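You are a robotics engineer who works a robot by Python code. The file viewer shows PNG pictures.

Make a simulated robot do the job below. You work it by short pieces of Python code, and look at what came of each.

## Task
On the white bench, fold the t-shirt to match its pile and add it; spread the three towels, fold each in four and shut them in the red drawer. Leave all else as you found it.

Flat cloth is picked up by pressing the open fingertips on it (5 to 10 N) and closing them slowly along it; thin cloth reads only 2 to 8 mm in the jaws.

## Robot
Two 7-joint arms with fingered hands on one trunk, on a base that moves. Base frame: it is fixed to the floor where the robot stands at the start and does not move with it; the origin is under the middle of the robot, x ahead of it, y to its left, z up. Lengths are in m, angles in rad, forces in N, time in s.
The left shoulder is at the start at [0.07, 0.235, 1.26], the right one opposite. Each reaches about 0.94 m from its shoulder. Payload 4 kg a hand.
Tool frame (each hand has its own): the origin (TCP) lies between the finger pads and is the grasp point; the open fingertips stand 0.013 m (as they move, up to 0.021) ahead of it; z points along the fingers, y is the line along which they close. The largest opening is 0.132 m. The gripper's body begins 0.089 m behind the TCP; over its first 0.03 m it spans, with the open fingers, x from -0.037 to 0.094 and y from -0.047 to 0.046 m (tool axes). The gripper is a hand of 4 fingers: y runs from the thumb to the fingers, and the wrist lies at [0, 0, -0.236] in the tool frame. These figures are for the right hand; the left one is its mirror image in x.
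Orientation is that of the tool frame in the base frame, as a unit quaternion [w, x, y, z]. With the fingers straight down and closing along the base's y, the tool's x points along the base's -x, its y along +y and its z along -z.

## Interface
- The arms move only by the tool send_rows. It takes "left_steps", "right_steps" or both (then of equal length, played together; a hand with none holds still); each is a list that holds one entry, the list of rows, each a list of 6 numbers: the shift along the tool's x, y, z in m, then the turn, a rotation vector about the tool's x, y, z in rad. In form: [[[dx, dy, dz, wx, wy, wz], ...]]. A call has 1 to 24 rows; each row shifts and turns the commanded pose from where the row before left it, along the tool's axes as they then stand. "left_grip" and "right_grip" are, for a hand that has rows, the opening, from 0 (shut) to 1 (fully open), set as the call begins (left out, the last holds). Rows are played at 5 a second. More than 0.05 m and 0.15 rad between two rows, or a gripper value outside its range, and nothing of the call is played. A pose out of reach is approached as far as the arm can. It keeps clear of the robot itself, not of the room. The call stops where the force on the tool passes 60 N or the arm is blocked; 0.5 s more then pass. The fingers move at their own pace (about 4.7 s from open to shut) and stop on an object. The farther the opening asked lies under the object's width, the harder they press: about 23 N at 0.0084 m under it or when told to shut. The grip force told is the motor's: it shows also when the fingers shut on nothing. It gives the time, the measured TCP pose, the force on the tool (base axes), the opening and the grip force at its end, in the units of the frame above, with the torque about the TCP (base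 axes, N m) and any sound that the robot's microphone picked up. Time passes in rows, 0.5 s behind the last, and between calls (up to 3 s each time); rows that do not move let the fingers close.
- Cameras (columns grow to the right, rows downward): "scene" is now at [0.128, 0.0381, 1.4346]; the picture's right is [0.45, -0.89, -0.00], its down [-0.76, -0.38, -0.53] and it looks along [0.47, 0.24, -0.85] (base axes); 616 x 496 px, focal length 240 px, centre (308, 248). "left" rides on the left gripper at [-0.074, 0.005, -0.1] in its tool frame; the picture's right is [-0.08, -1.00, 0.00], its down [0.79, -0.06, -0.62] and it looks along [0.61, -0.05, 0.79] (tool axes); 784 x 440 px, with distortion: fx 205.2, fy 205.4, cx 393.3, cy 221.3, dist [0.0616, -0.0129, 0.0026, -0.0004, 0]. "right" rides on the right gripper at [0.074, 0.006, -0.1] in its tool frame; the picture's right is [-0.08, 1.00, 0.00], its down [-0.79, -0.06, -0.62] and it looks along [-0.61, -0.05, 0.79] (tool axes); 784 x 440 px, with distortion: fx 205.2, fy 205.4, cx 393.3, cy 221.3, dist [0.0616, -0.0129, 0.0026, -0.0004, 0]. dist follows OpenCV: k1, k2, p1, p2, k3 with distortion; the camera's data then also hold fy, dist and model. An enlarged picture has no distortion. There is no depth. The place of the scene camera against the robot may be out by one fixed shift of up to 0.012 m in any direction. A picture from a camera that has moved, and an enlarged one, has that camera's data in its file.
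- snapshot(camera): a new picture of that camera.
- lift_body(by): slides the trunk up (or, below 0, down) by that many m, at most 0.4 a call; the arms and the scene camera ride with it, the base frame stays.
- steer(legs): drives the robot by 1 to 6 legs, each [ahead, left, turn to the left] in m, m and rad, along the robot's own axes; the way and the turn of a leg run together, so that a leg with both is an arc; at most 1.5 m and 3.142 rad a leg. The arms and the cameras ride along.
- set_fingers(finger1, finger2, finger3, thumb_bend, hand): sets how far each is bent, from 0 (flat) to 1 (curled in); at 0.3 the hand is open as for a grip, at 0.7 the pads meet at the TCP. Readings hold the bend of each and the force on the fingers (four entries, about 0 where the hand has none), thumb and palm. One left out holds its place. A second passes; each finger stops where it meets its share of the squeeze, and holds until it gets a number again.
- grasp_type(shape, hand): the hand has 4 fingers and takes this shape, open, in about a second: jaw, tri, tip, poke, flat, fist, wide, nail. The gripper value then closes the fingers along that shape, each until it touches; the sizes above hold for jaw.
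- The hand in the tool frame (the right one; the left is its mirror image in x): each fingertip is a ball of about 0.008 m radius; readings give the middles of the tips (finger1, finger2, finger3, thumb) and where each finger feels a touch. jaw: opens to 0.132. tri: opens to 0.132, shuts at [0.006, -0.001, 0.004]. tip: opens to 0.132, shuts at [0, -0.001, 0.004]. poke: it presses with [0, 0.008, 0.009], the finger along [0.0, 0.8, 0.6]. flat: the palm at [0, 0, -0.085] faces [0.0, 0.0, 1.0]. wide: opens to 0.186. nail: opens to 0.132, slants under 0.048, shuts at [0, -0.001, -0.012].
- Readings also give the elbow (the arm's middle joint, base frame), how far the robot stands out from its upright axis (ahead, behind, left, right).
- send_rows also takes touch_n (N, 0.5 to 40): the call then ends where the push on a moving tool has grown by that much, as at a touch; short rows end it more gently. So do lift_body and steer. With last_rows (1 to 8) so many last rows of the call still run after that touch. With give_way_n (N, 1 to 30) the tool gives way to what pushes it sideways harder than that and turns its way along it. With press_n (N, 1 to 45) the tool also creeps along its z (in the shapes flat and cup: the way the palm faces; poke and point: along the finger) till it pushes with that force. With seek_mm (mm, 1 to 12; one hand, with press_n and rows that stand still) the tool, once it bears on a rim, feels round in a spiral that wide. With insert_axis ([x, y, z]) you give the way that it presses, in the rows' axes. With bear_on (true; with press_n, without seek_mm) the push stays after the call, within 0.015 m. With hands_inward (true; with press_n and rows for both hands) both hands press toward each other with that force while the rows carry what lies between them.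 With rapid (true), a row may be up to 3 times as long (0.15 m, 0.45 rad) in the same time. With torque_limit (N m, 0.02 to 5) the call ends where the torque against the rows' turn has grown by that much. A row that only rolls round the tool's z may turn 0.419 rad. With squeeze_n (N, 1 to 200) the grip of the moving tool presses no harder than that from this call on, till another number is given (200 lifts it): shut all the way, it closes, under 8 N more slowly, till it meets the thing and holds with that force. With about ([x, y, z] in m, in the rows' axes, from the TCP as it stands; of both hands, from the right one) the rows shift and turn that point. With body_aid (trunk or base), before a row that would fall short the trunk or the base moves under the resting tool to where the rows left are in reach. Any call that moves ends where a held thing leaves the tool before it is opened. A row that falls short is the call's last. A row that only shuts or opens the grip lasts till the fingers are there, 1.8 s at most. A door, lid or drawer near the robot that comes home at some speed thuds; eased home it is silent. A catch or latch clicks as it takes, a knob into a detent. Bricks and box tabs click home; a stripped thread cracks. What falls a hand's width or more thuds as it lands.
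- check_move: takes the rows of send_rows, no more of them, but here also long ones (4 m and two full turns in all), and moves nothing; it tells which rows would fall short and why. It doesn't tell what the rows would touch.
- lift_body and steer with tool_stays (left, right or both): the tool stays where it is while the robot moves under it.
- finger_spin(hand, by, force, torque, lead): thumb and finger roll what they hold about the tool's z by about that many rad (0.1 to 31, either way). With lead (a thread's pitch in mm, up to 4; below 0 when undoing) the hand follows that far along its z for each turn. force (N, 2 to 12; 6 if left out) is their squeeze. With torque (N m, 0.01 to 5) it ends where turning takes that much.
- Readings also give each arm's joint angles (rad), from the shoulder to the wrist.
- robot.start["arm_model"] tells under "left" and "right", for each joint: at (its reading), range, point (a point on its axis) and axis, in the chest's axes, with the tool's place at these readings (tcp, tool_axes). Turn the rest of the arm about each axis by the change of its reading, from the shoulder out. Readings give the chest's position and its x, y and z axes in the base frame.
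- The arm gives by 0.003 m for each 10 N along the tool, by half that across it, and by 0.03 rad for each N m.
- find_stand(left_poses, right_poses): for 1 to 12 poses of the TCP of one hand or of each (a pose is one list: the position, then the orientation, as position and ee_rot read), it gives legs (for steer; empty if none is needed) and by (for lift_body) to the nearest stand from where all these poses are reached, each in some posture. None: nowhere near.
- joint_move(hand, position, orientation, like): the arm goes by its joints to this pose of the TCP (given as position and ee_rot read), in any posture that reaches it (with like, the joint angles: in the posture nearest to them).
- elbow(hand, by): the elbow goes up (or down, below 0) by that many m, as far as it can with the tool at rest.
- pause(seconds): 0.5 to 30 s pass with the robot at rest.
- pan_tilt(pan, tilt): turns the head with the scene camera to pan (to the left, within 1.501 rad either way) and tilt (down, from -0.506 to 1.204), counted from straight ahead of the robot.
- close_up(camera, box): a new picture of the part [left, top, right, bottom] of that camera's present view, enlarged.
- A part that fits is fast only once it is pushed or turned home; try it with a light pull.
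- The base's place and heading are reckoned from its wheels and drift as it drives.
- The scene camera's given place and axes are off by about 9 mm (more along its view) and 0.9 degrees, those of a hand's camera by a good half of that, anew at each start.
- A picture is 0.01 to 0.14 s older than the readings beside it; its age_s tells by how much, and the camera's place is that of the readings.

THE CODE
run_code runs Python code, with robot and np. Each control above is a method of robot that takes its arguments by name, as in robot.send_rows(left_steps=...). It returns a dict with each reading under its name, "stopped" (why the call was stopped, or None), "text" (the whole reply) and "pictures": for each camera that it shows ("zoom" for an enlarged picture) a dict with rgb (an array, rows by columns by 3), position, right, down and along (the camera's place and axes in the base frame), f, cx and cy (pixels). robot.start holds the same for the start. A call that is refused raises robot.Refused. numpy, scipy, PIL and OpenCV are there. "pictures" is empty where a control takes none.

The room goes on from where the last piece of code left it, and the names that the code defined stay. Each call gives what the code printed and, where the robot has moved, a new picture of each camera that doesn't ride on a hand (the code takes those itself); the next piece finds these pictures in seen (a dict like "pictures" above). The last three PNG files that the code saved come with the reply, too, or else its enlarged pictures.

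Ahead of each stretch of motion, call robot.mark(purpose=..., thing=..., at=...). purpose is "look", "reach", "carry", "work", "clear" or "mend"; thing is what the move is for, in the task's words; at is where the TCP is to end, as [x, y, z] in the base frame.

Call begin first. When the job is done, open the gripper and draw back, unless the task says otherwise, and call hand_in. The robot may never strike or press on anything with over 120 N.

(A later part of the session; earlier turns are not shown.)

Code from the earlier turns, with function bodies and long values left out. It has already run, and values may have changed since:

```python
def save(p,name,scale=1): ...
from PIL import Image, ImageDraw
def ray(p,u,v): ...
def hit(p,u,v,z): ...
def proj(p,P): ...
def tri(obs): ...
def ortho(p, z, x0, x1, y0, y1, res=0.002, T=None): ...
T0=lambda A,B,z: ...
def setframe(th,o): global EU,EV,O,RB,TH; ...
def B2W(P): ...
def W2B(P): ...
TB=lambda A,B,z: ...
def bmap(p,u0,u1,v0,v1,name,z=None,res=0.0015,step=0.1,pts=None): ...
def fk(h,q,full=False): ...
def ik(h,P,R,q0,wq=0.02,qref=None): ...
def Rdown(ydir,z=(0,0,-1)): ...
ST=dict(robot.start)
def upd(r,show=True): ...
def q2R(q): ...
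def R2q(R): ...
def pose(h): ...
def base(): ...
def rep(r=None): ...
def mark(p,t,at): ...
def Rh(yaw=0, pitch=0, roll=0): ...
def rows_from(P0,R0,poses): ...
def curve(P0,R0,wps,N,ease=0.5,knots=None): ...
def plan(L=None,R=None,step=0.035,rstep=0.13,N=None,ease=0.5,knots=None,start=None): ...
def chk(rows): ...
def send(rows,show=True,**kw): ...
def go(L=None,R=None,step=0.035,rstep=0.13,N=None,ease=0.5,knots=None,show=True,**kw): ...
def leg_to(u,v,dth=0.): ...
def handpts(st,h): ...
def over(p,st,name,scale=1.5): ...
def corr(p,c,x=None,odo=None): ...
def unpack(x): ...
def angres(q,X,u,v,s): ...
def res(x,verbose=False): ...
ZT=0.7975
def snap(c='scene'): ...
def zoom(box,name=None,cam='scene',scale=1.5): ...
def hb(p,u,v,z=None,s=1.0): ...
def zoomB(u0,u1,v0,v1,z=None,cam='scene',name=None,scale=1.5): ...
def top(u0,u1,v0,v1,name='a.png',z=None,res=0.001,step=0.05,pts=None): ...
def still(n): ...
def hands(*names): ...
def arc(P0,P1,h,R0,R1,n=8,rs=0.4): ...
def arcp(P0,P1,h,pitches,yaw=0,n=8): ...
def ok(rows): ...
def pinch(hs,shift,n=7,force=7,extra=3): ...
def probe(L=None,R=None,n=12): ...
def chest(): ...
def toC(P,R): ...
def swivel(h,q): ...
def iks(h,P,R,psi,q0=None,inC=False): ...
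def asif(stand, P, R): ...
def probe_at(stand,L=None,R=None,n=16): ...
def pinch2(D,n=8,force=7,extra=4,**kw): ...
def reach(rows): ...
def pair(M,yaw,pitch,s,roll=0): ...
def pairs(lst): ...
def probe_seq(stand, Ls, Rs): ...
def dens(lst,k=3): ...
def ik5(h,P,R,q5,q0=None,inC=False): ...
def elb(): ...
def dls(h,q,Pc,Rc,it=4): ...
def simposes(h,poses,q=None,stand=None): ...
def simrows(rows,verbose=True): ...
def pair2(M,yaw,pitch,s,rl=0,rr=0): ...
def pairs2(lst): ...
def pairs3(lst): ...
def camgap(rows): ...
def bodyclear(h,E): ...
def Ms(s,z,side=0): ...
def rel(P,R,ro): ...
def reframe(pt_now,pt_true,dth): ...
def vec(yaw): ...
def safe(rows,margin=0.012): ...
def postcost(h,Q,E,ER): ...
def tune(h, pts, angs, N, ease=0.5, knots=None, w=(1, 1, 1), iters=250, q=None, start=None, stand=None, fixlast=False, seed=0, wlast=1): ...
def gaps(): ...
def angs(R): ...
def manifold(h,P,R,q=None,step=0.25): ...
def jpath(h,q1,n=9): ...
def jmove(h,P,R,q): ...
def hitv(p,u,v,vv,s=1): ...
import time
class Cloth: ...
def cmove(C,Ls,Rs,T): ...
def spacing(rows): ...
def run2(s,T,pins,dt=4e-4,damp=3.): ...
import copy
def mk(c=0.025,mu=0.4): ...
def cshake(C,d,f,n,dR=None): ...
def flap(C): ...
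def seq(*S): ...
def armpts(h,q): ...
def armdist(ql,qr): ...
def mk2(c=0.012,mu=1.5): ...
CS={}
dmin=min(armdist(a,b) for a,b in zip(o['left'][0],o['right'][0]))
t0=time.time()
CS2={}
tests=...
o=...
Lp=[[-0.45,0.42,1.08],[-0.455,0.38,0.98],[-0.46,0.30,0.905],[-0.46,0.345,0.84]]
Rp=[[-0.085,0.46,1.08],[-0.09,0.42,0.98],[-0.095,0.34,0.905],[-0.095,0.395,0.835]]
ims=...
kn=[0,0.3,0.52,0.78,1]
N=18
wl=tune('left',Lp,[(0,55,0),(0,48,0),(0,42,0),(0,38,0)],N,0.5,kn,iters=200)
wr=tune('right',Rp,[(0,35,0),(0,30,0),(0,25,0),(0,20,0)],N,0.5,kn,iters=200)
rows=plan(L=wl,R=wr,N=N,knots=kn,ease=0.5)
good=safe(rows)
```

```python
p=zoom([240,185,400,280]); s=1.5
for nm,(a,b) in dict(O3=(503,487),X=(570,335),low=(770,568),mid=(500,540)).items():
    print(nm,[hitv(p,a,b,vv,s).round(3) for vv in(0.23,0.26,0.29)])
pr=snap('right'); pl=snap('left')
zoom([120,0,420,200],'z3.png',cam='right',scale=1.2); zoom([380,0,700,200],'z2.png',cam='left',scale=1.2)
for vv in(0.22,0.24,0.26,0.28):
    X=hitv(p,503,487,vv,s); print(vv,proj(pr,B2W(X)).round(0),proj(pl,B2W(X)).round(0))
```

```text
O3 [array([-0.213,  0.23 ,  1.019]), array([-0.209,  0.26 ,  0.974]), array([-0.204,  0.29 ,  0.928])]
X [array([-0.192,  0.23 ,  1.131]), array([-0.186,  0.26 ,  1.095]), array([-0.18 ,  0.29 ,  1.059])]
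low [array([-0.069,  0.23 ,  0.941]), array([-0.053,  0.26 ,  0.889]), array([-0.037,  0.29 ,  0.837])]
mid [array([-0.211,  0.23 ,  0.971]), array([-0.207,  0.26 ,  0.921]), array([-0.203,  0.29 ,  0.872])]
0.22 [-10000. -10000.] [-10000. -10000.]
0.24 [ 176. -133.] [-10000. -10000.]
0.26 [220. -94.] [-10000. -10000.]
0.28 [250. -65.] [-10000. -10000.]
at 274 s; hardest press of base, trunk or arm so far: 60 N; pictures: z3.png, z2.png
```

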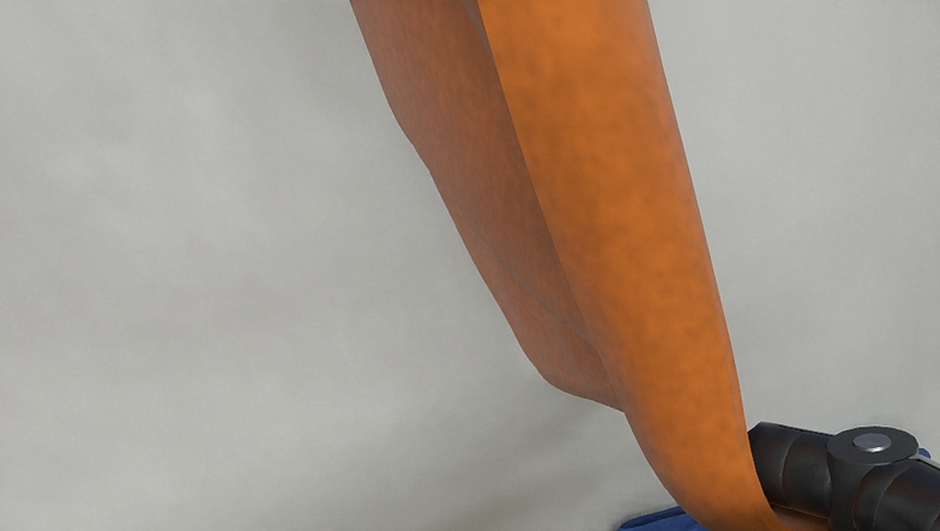

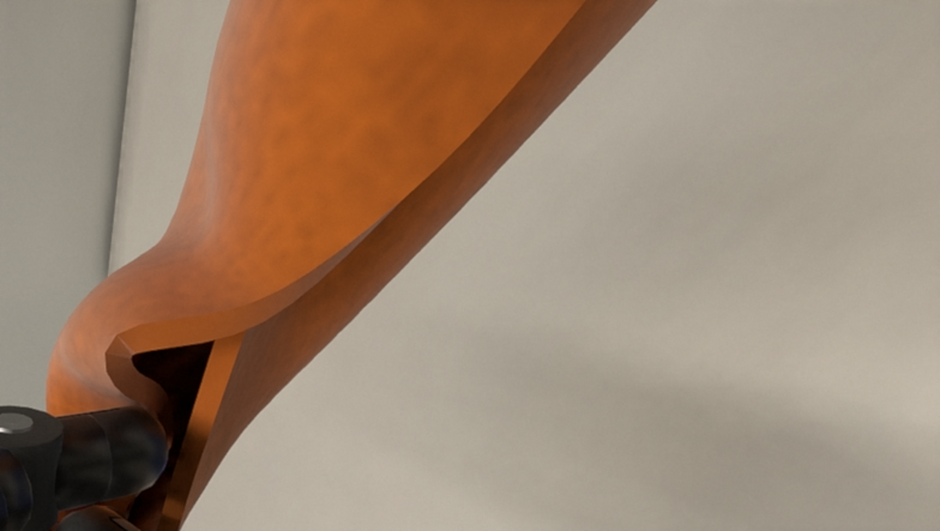

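```python
Lp=[[-0.45,0.42,1.08],[-0.455,0.38,1.0],[-0.46,0.295,0.945],[-0.46,0.355,0.84]]; Rp=[[-0.082,0.46,1.08],[-0.087,0.42,1.0],[-0.092,0.335,0.945],[-0.092,0.405,0.833]]
kn=[0,0.3,0.5,0.73,1]; N=18
wl=[(np.array(p_),w[1]) for p_,w in zip(Lp,wl)]; wr=[(np.array(p_),w[1]) for p_,w in zip(Rp,wr)]
rows=plan(L=wl,R=wr,N=N,knots=kn,ease=0.5)
if safe(rows):
    mark('mend','orange towel: lay it down to take the draped corner',Rp[-1])
    send(rows); gaps()
    top(-0.6,0.1,0.15,0.7,'a.png',res=0.0007); hands('h.png')
```

```text
sim left min q2 0.72 (row 18), min|elbow y| 0.441, min q6 -1.31, max q4 2.36, q5 -0.98..-0.55, err 0.0000, low elbow 1.22 end [ 1.03  0.72 -1.67  1.63 -0.55 -0.88  2.09]
  sim right min q2 -0.00 (row 18), min|elbow y| 0.229, min q6 -1.89, max q4 2.27, q5 0.02..0.04, err 0.0000, low elbow 1.03 end [ 0.37 -0.   -0.2   1.3   0.02 -1.3   0.17]
  clear {'left': 0.039, 'right': 0.035} camgap 0.207
18 rows: every row is in reach
left fingertips at the last pose, as now bent (base frame): [[0.623, 0.954, 0.837], [0.635, 0.983, 0.843], [0.6, 0.995, 0.836], [0.617, 0.976, 0.84]]
right fingertips at the last pose, as now bent (base frame): [[0.771, 0.662, 0.83], [0.796, 0.645, 0.832], [0.778, 0.616, 0.83], [0.777, 0.639, 0.831]]
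t=278.2 stopped=None base=[-0.262 -0.258 -0.012] chestz=1.364
  l P=[-0.461   0.3546  0.8392] y=[-0.02  0.81  0.58] z=[-0.06  0.58 -0.81] F=[ 0.9 -0.1  1.5] op=0.0000 gf=22.7 ff=[0.0, 0.0, 0.1, 0.1, 0.0, 0.0] q=[ 0.91  0.74 -1.51  1.65 -0.56 -0.92  1.99]
  r P=[-0.0918  0.4043  0.8336] y=[0.   0.93 0.37] z=[ 0.    0.37 -0.93] F=[-0.3 -0.4  0.5] op=0.0000 gf=23.0 ff=[0.0, 0.1, 0.1, 0.0, 0.0, 0.0] q=[ 0.35  0.   -0.2   1.34  0.02 -1.31  0.18]
   left joints allow a turn about the tool's z of [5.76, -3.316]
   right joints allow a turn about the tool's z of [1.047, -5.76]
   hardest press of base, trunk or arm so far 60 N
   stops so far 1
left gap 0.0192 [-0.0034  0.0155 -0.0098 -0.0015]
right gap 0.0207 [-0.0028  0.0154 -0.0104 -0.0047]
at 278 s; hardest press of base, trunk or arm so far: 60 N; pictures: scene, a.png, h.png
```

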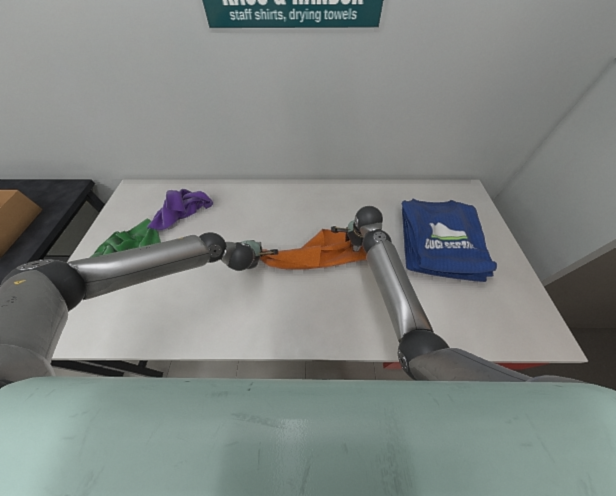

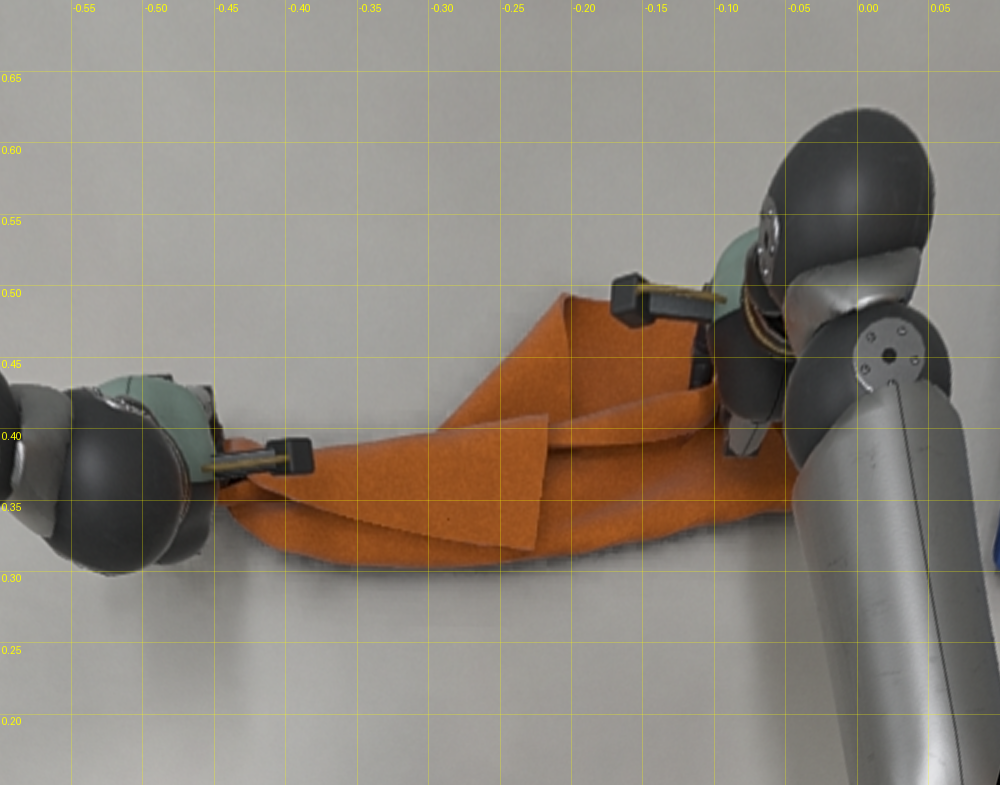

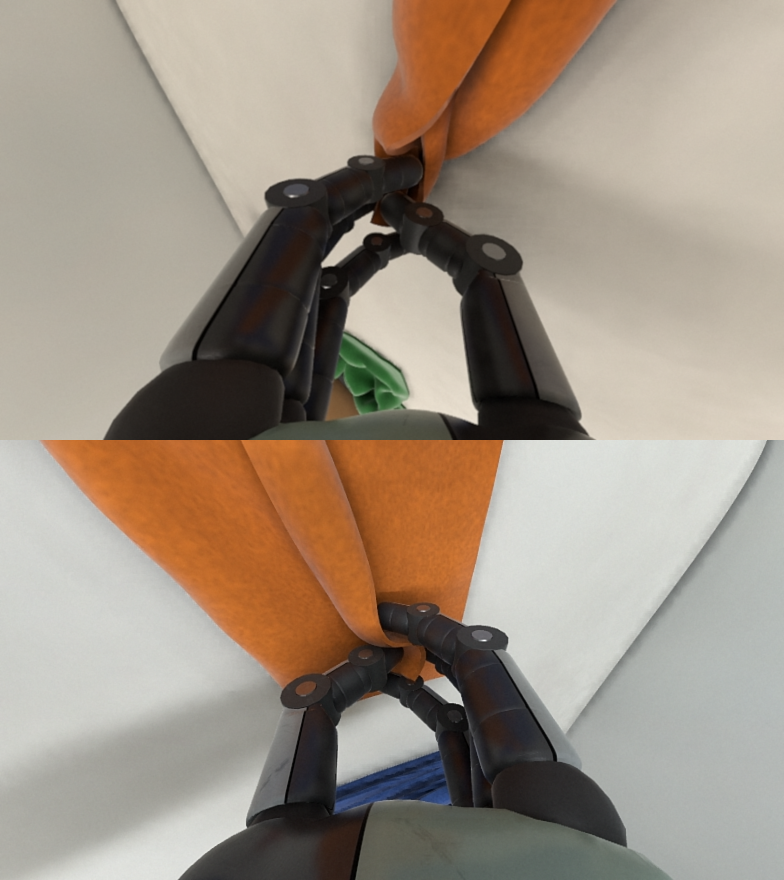

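```python
Lp=[[-0.47,0.275,0.838]]; Rp=[[-0.10,0.29,0.83]]
N=7
wl=tune('left',Lp,[(-15,38,0)],N,0.6,None,iters=80)
wr=tune('right',Rp,[(-3,15,0)],N,0.6,None,iters=80)
rows=plan(L=wl,R=wr,N=N,ease=0.6)
if safe(rows):
    mark('mend','orange towel: bring the draped corner over bare bench',Rp[-1])
    send(rows); gaps()
    top(-0.6,0.1,0.1,0.6,'a.png',res=0.0007); zoomB(-0.36,-0.1,0.14,0.36,name='z.png',scale=1.2)
```

```text
left cost 0.03 [[-13.0, 34.0, 2.0]] end q [ 0.91  0.95 -1.65  1.88 -0.36 -0.8   1.73]
right cost 0.02 [[-3.0, 14.0, 1.0]] end q [ 0.12  0.03 -0.24  1.66  0.06 -1.52  0.22]
  sim left min q2 0.76 (row 1), min|elbow y| 0.450, min q6 -0.90, max q4 1.88, q5 -0.54..-0.36, err 0.0000, low elbow 1.20 end [ 0.91  0.95 -1.65  1.88 -0.36 -0.8   1.73]
  sim right min q2 0.00 (row 1), min|elbow y| 0.230, min q6 -1.52, max q4 1.66, q5 0.02..0.06, err 0.0000, low elbow 1.02 end [ 0.12  0.03 -0.24  1.66  0.06 -1.52  0.22]
  clear {'left': 0.039, 'right': 0.036} camgap 0.216
7 rows: every row is in reach
left fingertips at the last pose, as now bent (base frame): [[0.539, 0.936, 0.836], [0.557, 0.962, 0.84], [0.527, 0.981, 0.834], [0.538, 0.96, 0.837]]
right fingertips at the last pose, as now bent (base frame): [[0.66, 0.634, 0.827], [0.684, 0.617, 0.827], [0.664, 0.588, 0.828], [0.665, 0.612, 0.828]]
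t=280.8 stopped=None base=[-0.262 -0.258 -0.012] chestz=1.364
  l P=[-0.4697  0.2748  0.8385] y=[0.18 0.81 0.56] z=[ 0.09  0.55 -0.83] F=[ 0.3 -0.4  1.3] op=0.0000 gf=23.3 ff=[0.1, 0.1, 0.0, 0.0, 0.0, 0.0] q=[ 0.92  0.95 -1.67  1.89 -0.35 -0.81  1.74]
  r P=[-0.0987  0.2902  0.8294] y=[0.04 0.97 0.25] z=[ 0.    0.25 -0.97] F=[-0.2 -0.3  0.6] op=0.0000 gf=23.2 ff=[0.0, 0.0, 0.0, 0.1, 0.0, 0.0] q=[ 0.11  0.03 -0.24  1.66  0.06 -1.52  0.22]
   left joints allow a turn about the tool's z of [5.236, -3.142]
   right joints allow a turn about the tool's z of [2.443, -5.236]
   hardest press of base, trunk or arm so far 60 N
   stops so far 1
left gap 0.0191 [-0.0034  0.0155 -0.0098 -0.0007]
right gap 0.0207 [-0.0028  0.0154 -0.0104 -0.0047]
at 281 s; hardest press of base, trunk or arm so far: 60 N; pictures: scene, a.png, z.png
```

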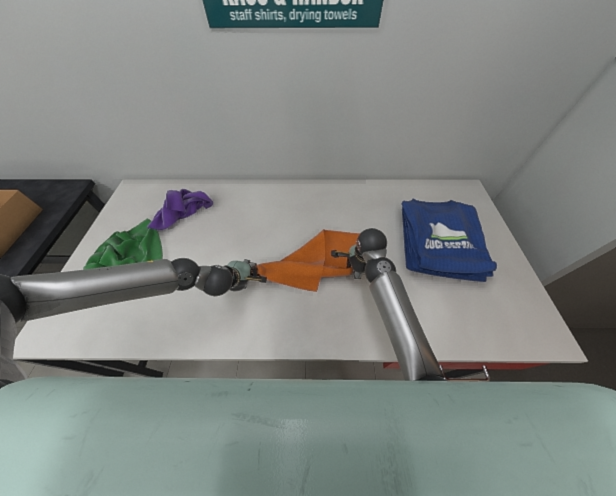

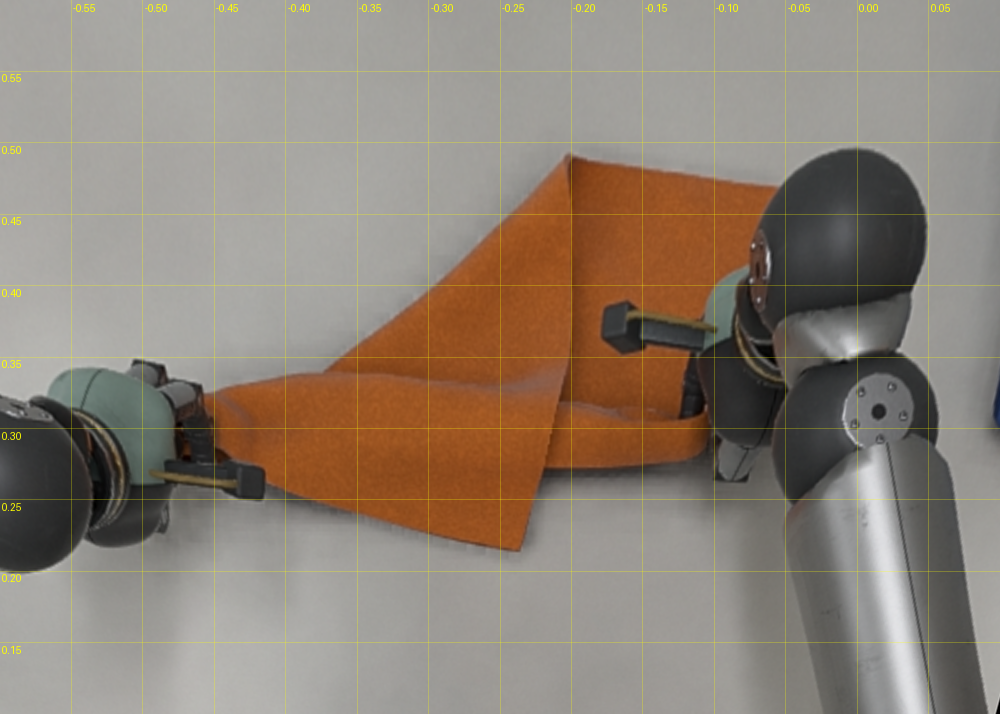

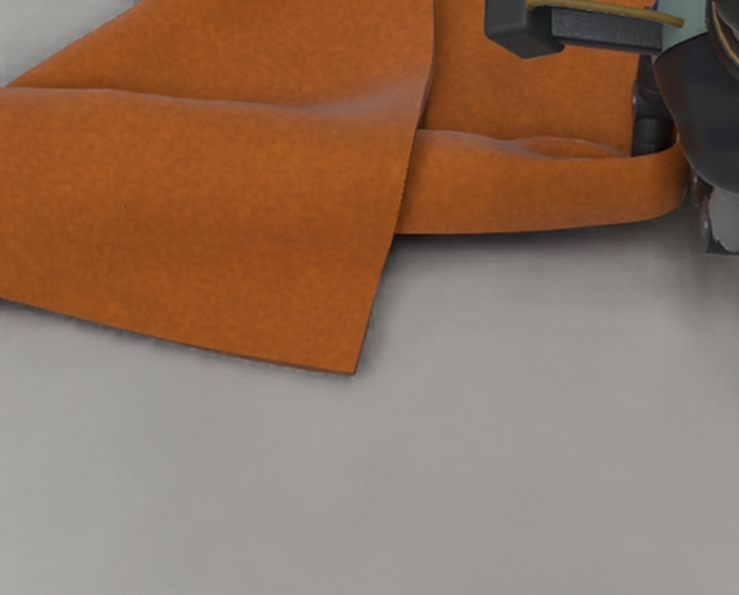

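```python
O3=np.array([-0.236,0.213,ZT]); yw=-18; d=vec(yw); l=np.array([-d[1],d[0],0])
T=O3+l*0.023+d*0.014
P,R=pose('right')
Rp=[P+[0.012,0.0,0.012],P+[0.005,-0.012,0.06],[-0.18,0.245,0.9],[T[0],T[1],0.86]]
kn=[0,0.2,0.45,0.7,1]; N=12
wr=tune('right',Rp,[(-3,14,0),(-6,12,0),(-12,9,0),(yw,6,0)],N,0.5,kn,iters=200,wlast=3)
rows=plan(R=wr,N=N,knots=kn); rows['right']=still(4)+rows['right']
rr={'left':still(len(rows['right'])),'right':rows['right']}; print('camgap',camgap(rr))
o=simrows(rr,False); print(min(armdist(a,b) for a,b in zip(o['left'][0],o['right'][0])))
print(safe(rows))
```

```text
right cost 0.10 [[-5.0, 14.0, -1.0], [-5.0, 15.0, -4.0], [-11.0, 10.0, -0.0], [-18.0, 9.0, 1.0]] end q [ 0.25 -0.   -0.72  1.63  0.26 -1.73  0.76]
camgap 0.08964177677967855
0.2201497761017115
  sim right min q2 -0.00 (row 16), min|elbow y| 0.216, min q6 -1.83, max q4 1.82, q5 0.06..0.26, err 0.0000, low elbow 1.02 end [ 0.25 -0.   -0.72  1.63  0.26 -1.73  0.76]
  clear {'right': 0.028} 
16 rows: every row is in reach
right fingertips at the last pose, as now bent (base frame): [[0.564, 0.765, 0.859], [0.582, 0.742, 0.856], [0.555, 0.719, 0.86], [0.563, 0.742, 0.859]]
True
at 281 s; hardest press of base, trunk or arm so far: 60 N; pictures: scene
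```

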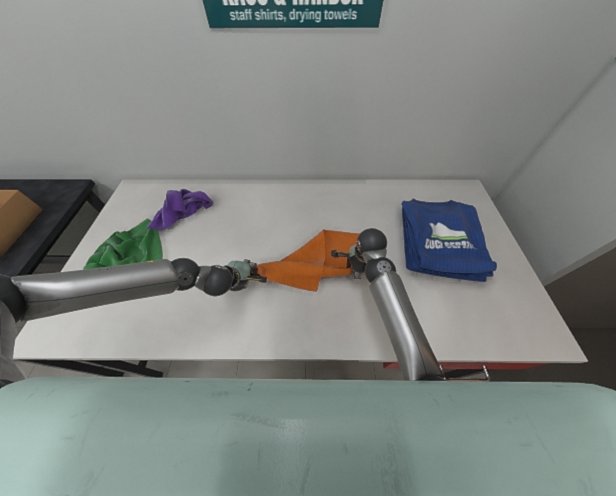

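```python
mark('reach','orange towel: the free corner on top',Rp[-1])
send(rows,right_grip=0.30); gaps()
top(-0.45,-0.02,0.12,0.5,'a.png',res=0.0005); zoom([200,40,600,330],'z.png',cam='right',scale=1.2); print(ST['right_fingertips'])
```

```text
t=285.0 stopped=None base=[-0.261 -0.258 -0.012] chestz=1.364
  l P=[-0.4697  0.2748  0.8385] y=[0.18 0.81 0.56] z=[ 0.09  0.55 -0.83] F=[0.  0.1 1.1] op=0.0000 gf=23.0 ff=[0.0, 0.0, 0.0, 0.1, 0.0, 0.0] q=[ 0.92  0.95 -1.67  1.89 -0.35 -0.81  1.74]
  r P=[-0.2538  0.2337  0.8605] y=[0.31 0.94 0.15] z=[ 0.04  0.15 -0.99] F=[-0.1 -0.4  0.1] op=0.0403 gf=0.1 ff=[0.0, 0.0, 0.0, 0.1, 0.1, 0.0] q=[ 0.25  0.01 -0.72  1.65  0.26 -1.74  0.77]
   right joints allow a turn about the tool's z of [2.967, -2.269]
   hardest press of base, trunk or arm so far 60 N
   stops so far 1
left gap 0.0191 [-0.0034  0.0155 -0.0098 -0.0007]
right gap 0.0562 [ 0.0277  0.0274  0.0283 -0.0288]
[[0.0225, 0.0277, 0.005], [-0.0004, 0.0274, 0.0051], [-0.0224, 0.0283, 0.0051], [0.0007, -0.0288, 0.0037]]
at 285 s; hardest press of base, trunk or arm so far: 60 N; pictures: scene, a.png, z.png
```

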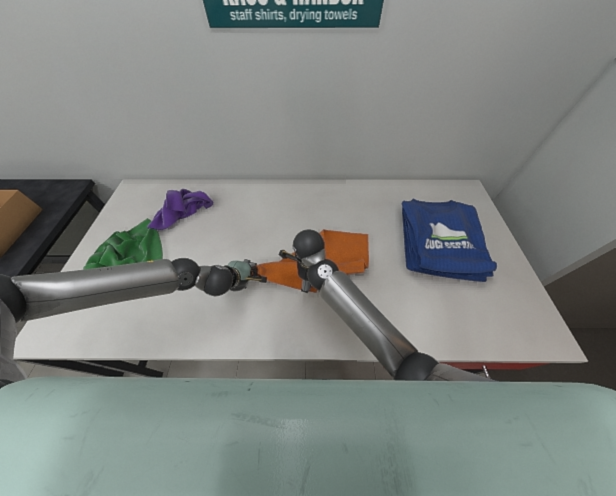

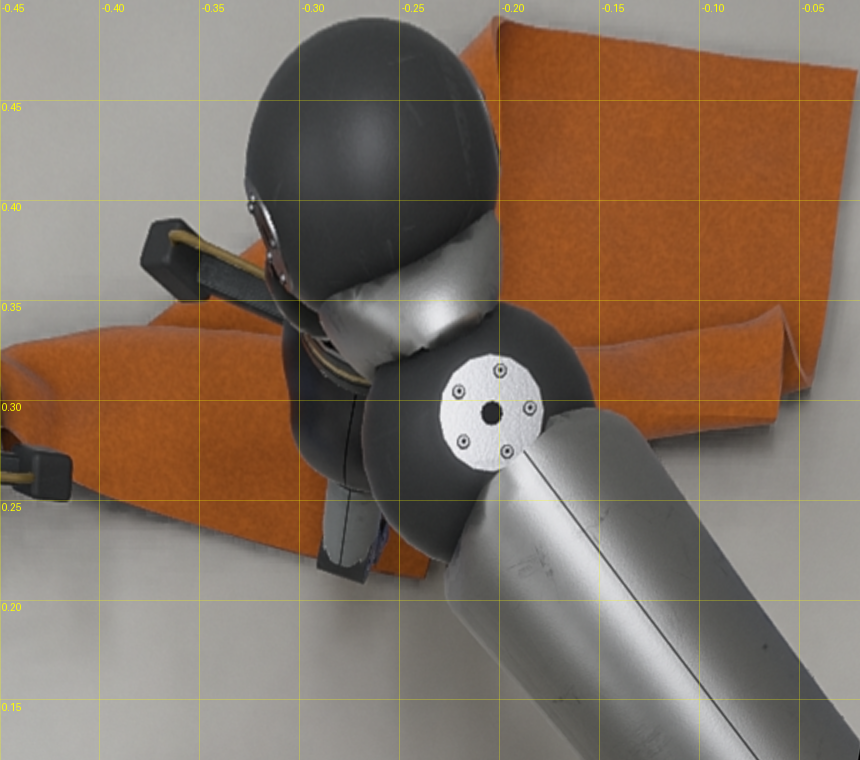

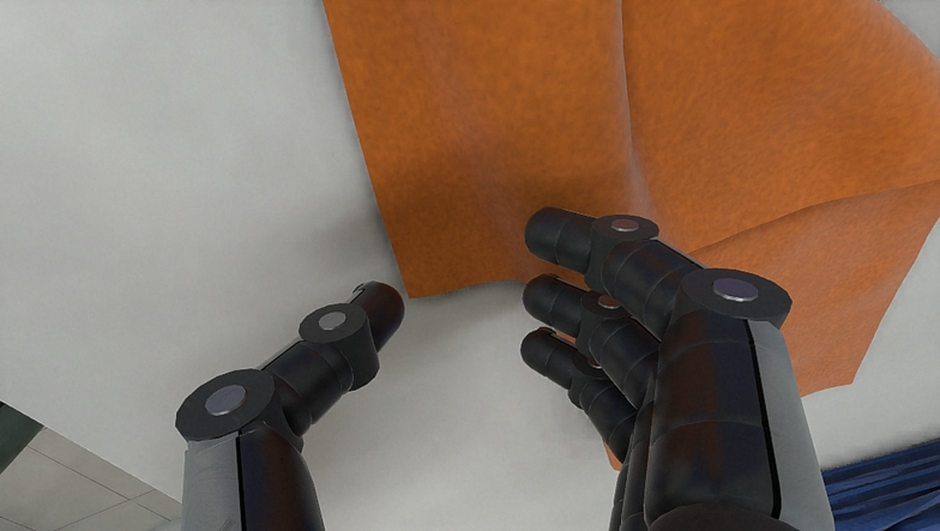

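```python
p=zoom([200,40,600,330],cam='right'); c=hb(p,410,297,ZT+0.005,1.2); e=hb(p,325,5,ZT+0.005,1.2); print(c.round(4),e.round(4))
P,R=pose('right'); T=c+l*0.022+d*0.0135; T[2]=0.824; print(T)
mark('reach','orange towel: pinch the free corner',[T[0],T[1],0.815])
rows=plan(R=[(T,Rh(-18,8,0))],N=3)
if safe(rows):
    send(rows,False); send({'right':still(4)},press_n=6)
    pinch2({'right':d*0.011},n=6,force=6,extra=4)
    zoom([280,90,540,300],'z.png',cam='right',scale=1.2)
```

```text
[-0.2343  0.2078  0.8025] [-0.3414  0.232   0.8025]
[-0.2511  0.2275  0.824 ]
  sim right min q2 -0.01 (row 3), min|elbow y| 0.214, min q6 -1.71, max q4 1.61, q5 0.25..0.25, err 0.0000, low elbow 1.03 end [ 0.22 -0.01 -0.71  1.56  0.25 -1.66  0.75]
  clear {'right': 0.027} 
3 rows: every row is in reach
right fingertips at the last pose, as now bent (base frame): [[0.59, 0.761, 0.823], [0.59, 0.738, 0.823], [0.59, 0.715, 0.823], [0.533, 0.738, 0.816]]
t=287.3 stopped=None base=[-0.261 -0.258 -0.012] chestz=1.364
  l P=[-0.4695  0.2746  0.8386] y=[0.18 0.81 0.56] z=[ 0.09  0.55 -0.83] F=[0.2 0.2 1.1] op=0.0000 gf=22.8 ff=[0.1, 0.0, 0.0, 0.0, 0.0, 0.0] q=[ 0.92  0.95 -1.67  1.89 -0.35 -0.81  1.74]
  r P=[-0.2511  0.2277  0.8176] y=[0.31 0.94 0.14] z=[ 0.04  0.13 -0.99] F=[ 0.2 -0.1  3.8] op=0.0402 gf=0.1 ff=[0.0, 0.0, 0.0, 0.0, 0.4, 0.1] q=[ 0.21 -0.   -0.7   1.56  0.25 -1.64  0.75]
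   left_mean force [0.08, -0.09, 1.1]
   right_mean force [-0.1, 0.14, 1.28]
   right_touch [None, None, None, [-0.006, -0.0333, 0.0136]]
   right joints allow a turn about the tool's z of [2.443, -5.061]
   hardest press of base, trunk or arm so far 60 N
   stops so far 1
t=289.8 stopped=None base=[-0.261 -0.258 -0.012] chestz=1.364
  l P=[-0.4694  0.2746  0.8386] y=[0.18 0.81 0.56] z=[ 0.09  0.55 -0.83] F=[0.  0.  1.2] op=0.0000 gf=22.4 ff=[0.0, 0.1, 0.0, 0.0, 0.0, 0.0] q=[ 0.92  0.95 -1.67  1.89 -0.35 -0.81  1.74]
  r P=[-0.2481  0.24    0.8177] y=[0.31 0.94 0.14] z=[ 0.04  0.14 -0.99] F=[0.7 0.4 6.7] op=0.0000 gf=0.5 ff=[0.1, 0.0, 0.0, 0.0, 0.1, 0.0] q=[ 0.22 -0.02 -0.68  1.53  0.24 -1.63  0.73]
   left_mean force [0.05, -0.11, 1.07]
   right_mean force [0.19, -0.65, 6.48]
   right joints allow a turn about the tool's z of [2.094, -5.061]
   hardest press of base, trunk or arm so far 60 N
   stops so far 1
right gap f2-thumb 0.0258 [ 0.0074  0.0116  0.001  -0.014 ]
at 290 s; hardest press of base, trunk or arm so far: 60 N; pictures: scene, z.png
```

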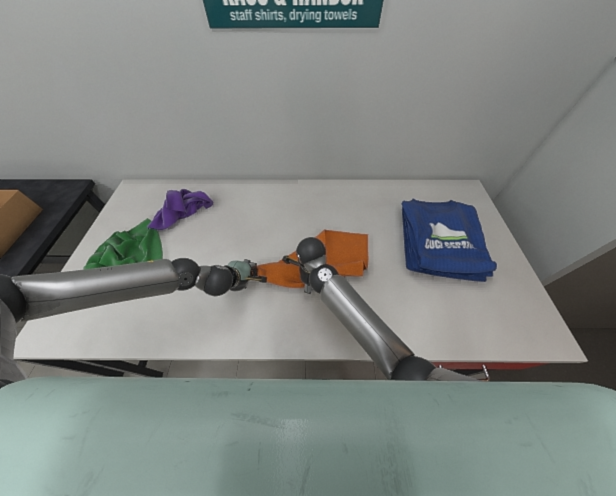

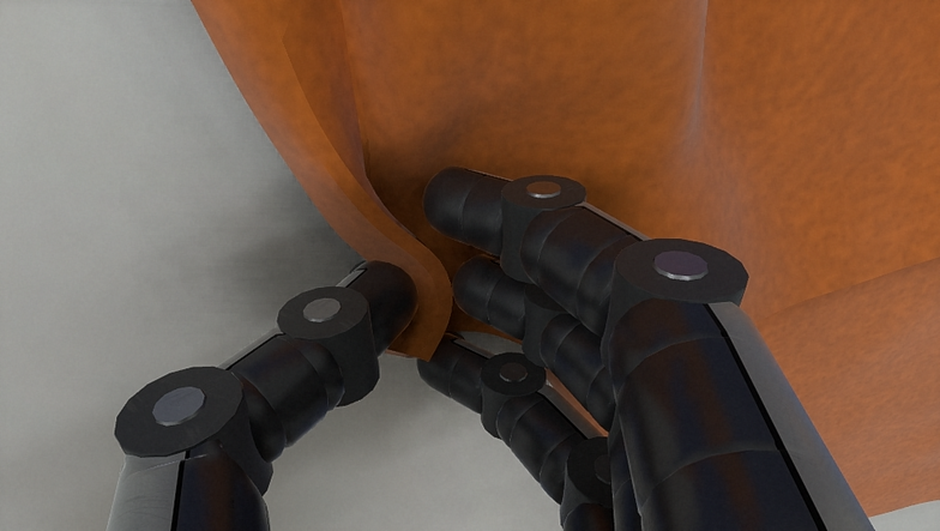

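```python
send({'right':still(3)},press_n=5,right_grip=0); gaps()
zoom([280,90,540,300],'z.png',cam='right',scale=1.2)
```

```text
t=291.7 stopped=None base=[-0.261 -0.258 -0.012] chestz=1.364
  l P=[-0.4696  0.2745  0.8387] y=[0.18 0.81 0.56] z=[ 0.09  0.55 -0.83] F=[ 0.1 -0.   1.1] op=0.0000 gf=22.6 ff=[0.1, 0.1, 0.0, 0.0, 0.0, 0.1] q=[ 0.92  0.95 -1.67  1.89 -0.36 -0.81  1.74]
  r P=[-0.248   0.2391  0.8158] y=[0.31 0.94 0.14] z=[ 0.04  0.13 -0.99] F=[-1.3 -1.   5.5] op=0.0000 gf=22.7 ff=[0.0, 0.0, 0.0, 0.0, 0.0, 0.0] q=[ 0.22 -0.02 -0.68  1.52  0.24 -1.62  0.73]
   left_mean force [-0.04, -0.09, 1.03]
   right_mean force [-1.01, 0.62, 4.03]
   right joints allow a turn about the tool's z of [2.094, -5.236]
   hardest press of base, trunk or arm so far 60 N
   stops so far 1
left gap 0.0191 [-0.0034  0.0155 -0.0098 -0.0007]
right gap 0.0192 [-0.0072  0.0116 -0.0093 -0.0066]
at 292 s; hardest press of base, trunk or arm so far: 60 N; pictures: scene, z.png
```

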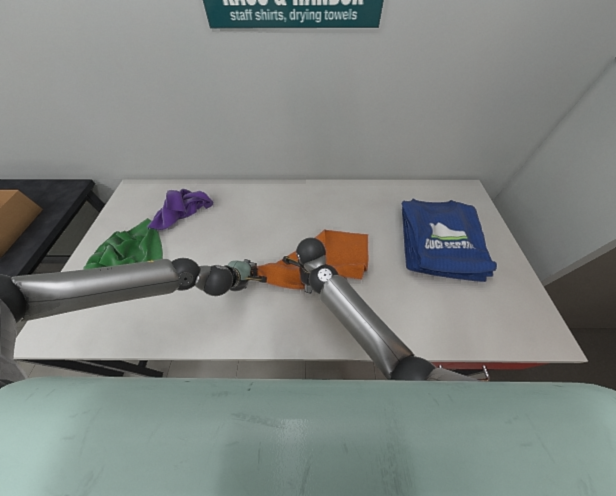

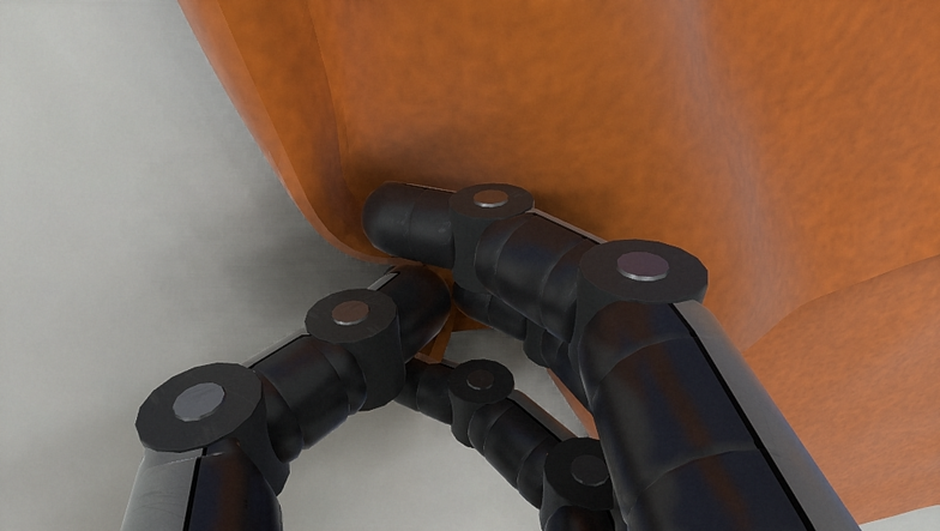

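```python
Lp=[[-0.45,0.33,0.92],[-0.40,0.47,1.12],[-0.376,0.55,1.265]]; Rp=[[-0.225,0.315,0.93],[-0.175,0.47,1.12],[-0.147,0.55,1.265]]
kn=[0,0.24,0.66,1]; N=20
wl=tune('left',Lp,[(-10,38,0),(-5,50,0),(0,58,0)],N,0.5,kn,iters=200)
wr=tune('right',Rp,[(-12,20,0),(-5,42,0),(0,58,0)],N,0.5,kn,iters=200)
rows=plan(L=wl,R=wr,N=N,knots=kn,ease=0.5)
print(spacing(rows)); good=safe(rows) and camgap(rows)>0.05
o=simrows(rows,False); dmin=min(armdist(a,b) for a,b in zip(o['left'][0],o['right'][0])); print(dmin)
if good and dmin>0.17:
    mark('work','orange towel: lift by its short edge to spread it',Rp[-1])
    send(rows); gaps()
    zoomB(-0.5,0.0,0.25,0.95,z=1.08,name='z.png',scale=1.3); hands('h.png')
```

```text
left cost 0.05 [[-10.0, 38.0, -0.0], [-6.0, 52.0, -1.0], [-1.0, 60.0, -1.0]] end q [ 1.52  0.52 -1.25  1.48 -1.   -0.82  2.1 ]
right cost 0.08 [[-11.0, 24.0, 1.0], [-5.0, 44.0, -0.0], [-1.0, 59.0, -1.0]] end q [ 0.9   0.09 -0.46  1.53  0.03 -1.38  0.44]
[0.225 0.225 0.225 0.225 0.225 0.226 0.226 0.226 0.225 0.225 0.225 0.225 0.225 0.226 0.226 0.227 0.227 0.228 0.229 0.229]
  sim left min q2 0.52 (row 20), min|elbow y| 0.380, min q6 -0.82, max q4 1.91, q5 -1.00..-0.39, err 0.0000, low elbow 1.23 end [ 1.52  0.52 -1.25  1.48 -1.   -0.82  2.1 ]
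  sim right min q2 -0.01 (row 1), min|elbow y| 0.214, min q6 -1.66, max q4 1.72, q5 0.03..0.24, err 0.0000, low elbow 1.03 end [ 0.9   0.09 -0.46  1.53  0.03 -1.38  0.44]
  clear {'left': 0.039, 'right': 0.027} camgap 0.069
20 rows: every row is in reach
left fingertips at the last pose, as now bent (base frame): [[0.834, 0.933, 1.262], [0.844, 0.96, 1.274], [0.817, 0.976, 1.256], [0.829, 0.956, 1.265]]
right fingertips at the last pose, as now bent (base frame): [[0.89, 0.76, 1.257], [0.911, 0.743, 1.271], [0.902, 0.716, 1.256], [0.898, 0.739, 1.258]]
0.22419503412425373
t=296.3 stopped=None base=[-0.261 -0.258 -0.012] chestz=1.363
  l P=[-0.3747  0.55    1.2649] y=[0.01 0.5  0.87] z=[ 0.04  0.87 -0.5 ] F=[0.2 0.5 0.8] op=0.0000 gf=23.1 ff=[0.0, 0.0, 0.0, 0.0, 0.0, 0.0] q=[ 1.52  0.52 -1.23  1.5  -1.03 -0.84  2.12]
  r P=[-0.147   0.5498  1.263 ] y=[0.01 0.51 0.86] z=[ 0.04  0.86 -0.51] F=[ 0.8 -0.9  1. ] op=0.0000 gf=23.1 ff=[0.0, 0.0, 0.0, 0.0, 0.0, 0.0] q=[ 0.89  0.09 -0.47  1.56  0.04 -1.4   0.43]
   left joints allow a turn about the tool's z of [5.934, -3.84]
   right joints allow a turn about the tool's z of [2.443, -5.934]
   hardest press of base, trunk or arm so far 60 N
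   stops so far 1
left gap 0.0195 [-0.0034  0.0166 -0.0098 -0.0007]
right gap 0.0125 [-0.0093  0.0118 -0.011   0.0026]
at 297 s; hardest press of base, trunk or arm so far: 60 N; pictures: scene, z.png, h.png
```

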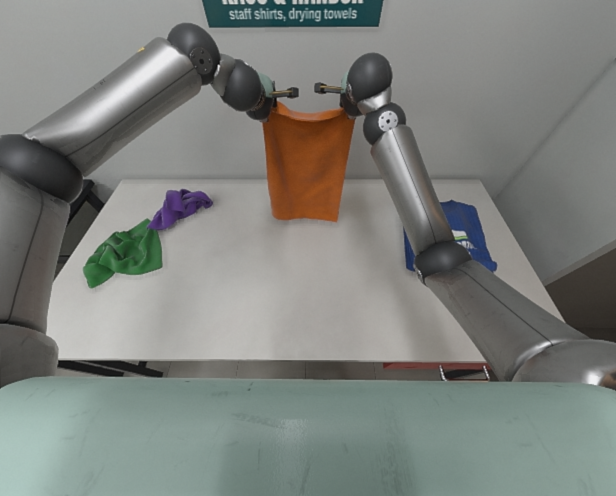

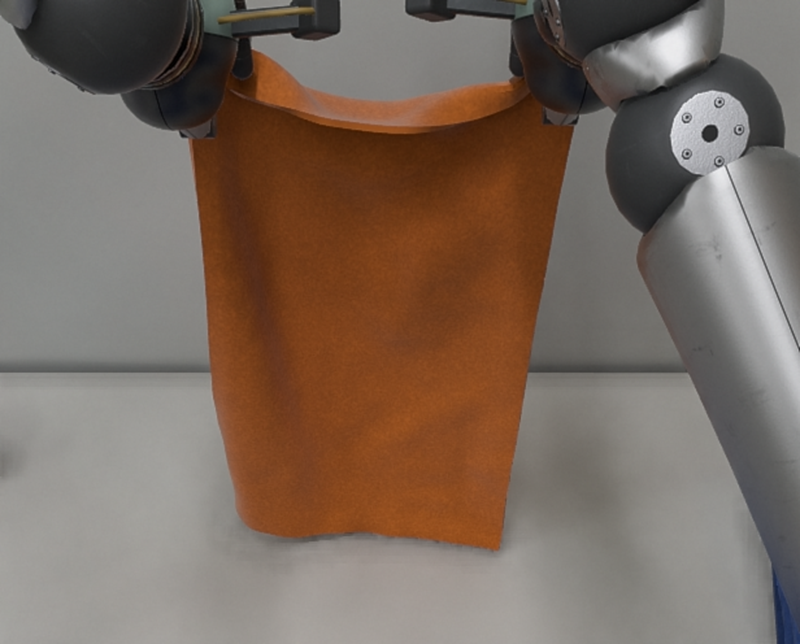

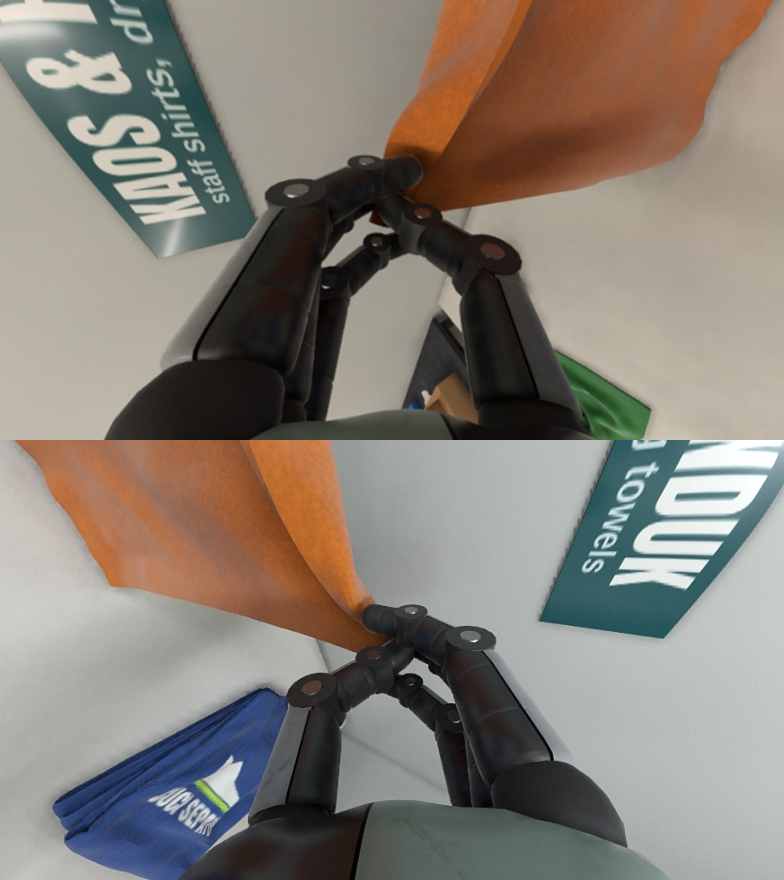

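```python
p=zoom([255,170,355,240],'z.png',scale=1.2); 
p2=zoom([540,0,784,200],'z2.png',cam='left',scale=1.2)
ps=snap(); pr=snap('right')
X,e=tri([(ps,338,221.5),(pr,112,146)]); print(W2B(X),e)
print(hitv(ps,338,221.5,0.56),hitv(ps,275,219,0.56))
```

```text
[-0.139   0.5227  0.8086] [0.0014544872239365728, 0.0014544872239365487]
[-0.1334  0.56    0.7648] [-0.4073  0.56    0.7837]
at 300 s; hardest press of base, trunk or arm so far: 60 N; pictures: z.png, z2.png
```

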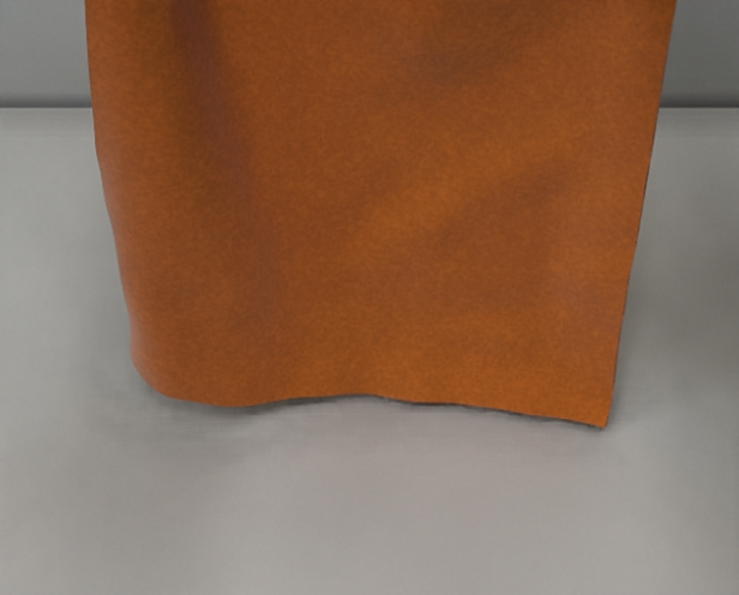

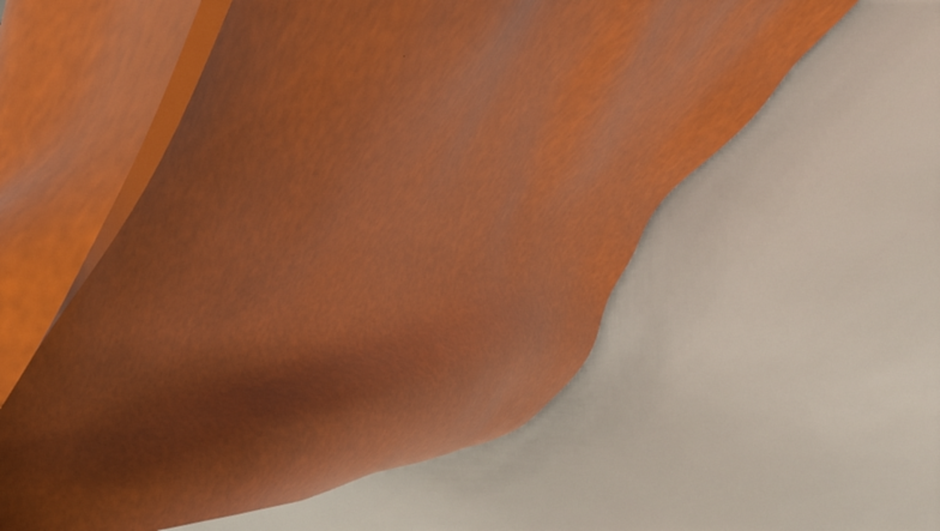

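```python
PL,RL=pose('left'); PR,RR=pose('right')
rows=plan(L=[(PL+[-0.008,0.015,0.04],Rh(-1,64,-1))],R=[(PR+[0.004,0.015,0.04],Rh(-1,63,-1))],N=4)
if safe(rows):
    mark('work','orange towel: let it hang free',PR+[0.004,0.015,0.04])
    send(rows); gaps()
    zoom([235,70,385,240],'z.png',scale=1.3)
```

```text
sim left min q2 0.52 (row 1), min|elbow y| 0.381, min q6 -0.83, max q4 1.49, q5 -1.01..-0.96, err 0.0000, low elbow 1.36 end [ 1.55  0.52 -1.24  1.47 -0.96 -0.83  2.05]
  sim right min q2 0.08 (row 4), min|elbow y| 0.252, min q6 -1.38, max q4 1.54, q5 0.04..0.04, err 0.0000, low elbow 1.17 end [ 0.96  0.08 -0.45  1.51  0.04 -1.35  0.42]
  clear {'left': 0.039, 'right': 0.039} camgap 0.071
4 rows: every row is in reach
left fingertips at the last pose, as now bent (base frame): [[0.846, 0.945, 1.302], [0.855, 0.972, 1.316], [0.829, 0.988, 1.296], [0.841, 0.968, 1.305]]
right fingertips at the last pose, as now bent (base frame): [[0.904, 0.761, 1.295], [0.927, 0.743, 1.311], [0.916, 0.716, 1.294], [0.915, 0.74, 1.306]]
t=301.8 stopped=None base=[-0.262 -0.258 -0.012] chestz=1.364
  l P=[-0.3822  0.5639  1.3045] y=[0.01 0.43 0.9 ] z=[ 0.03  0.9  -0.43] F=[ 0.2 -0.1  1.4] op=0.0000 gf=22.9 ff=[0.0, 0.1, 0.1, 0.1, 0.0, 0.0] q=[ 1.56  0.53 -1.25  1.49 -0.96 -0.84  2.07]
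  r P=[-0.1431  0.565   1.3026] y=[0.01 0.45 0.89] z=[ 0.04  0.89 -0.45] F=[ 0.8 -1.2  1.2] op=0.0000 gf=23.5 ff=[0.0, 0.0, 0.0, 0.0, 0.0, 0.0] q=[ 0.95  0.09 -0.46  1.53  0.04 -1.36  0.43]
   left joints allow a turn about the tool's z of [5.934, -3.84]
   right joints allow a turn about the tool's z of [2.269, -5.934]
   hardest press of base, trunk or arm so far 60 N
   stops so far 1
left gap 0.0174 [-0.0034  0.0166 -0.0098  0.0014]
right gap 0.0125 [-0.0093  0.0118 -0.011   0.0026]
at 302 s; hardest press of base, trunk or arm so far: 60 N; pictures: scene, z.png
```

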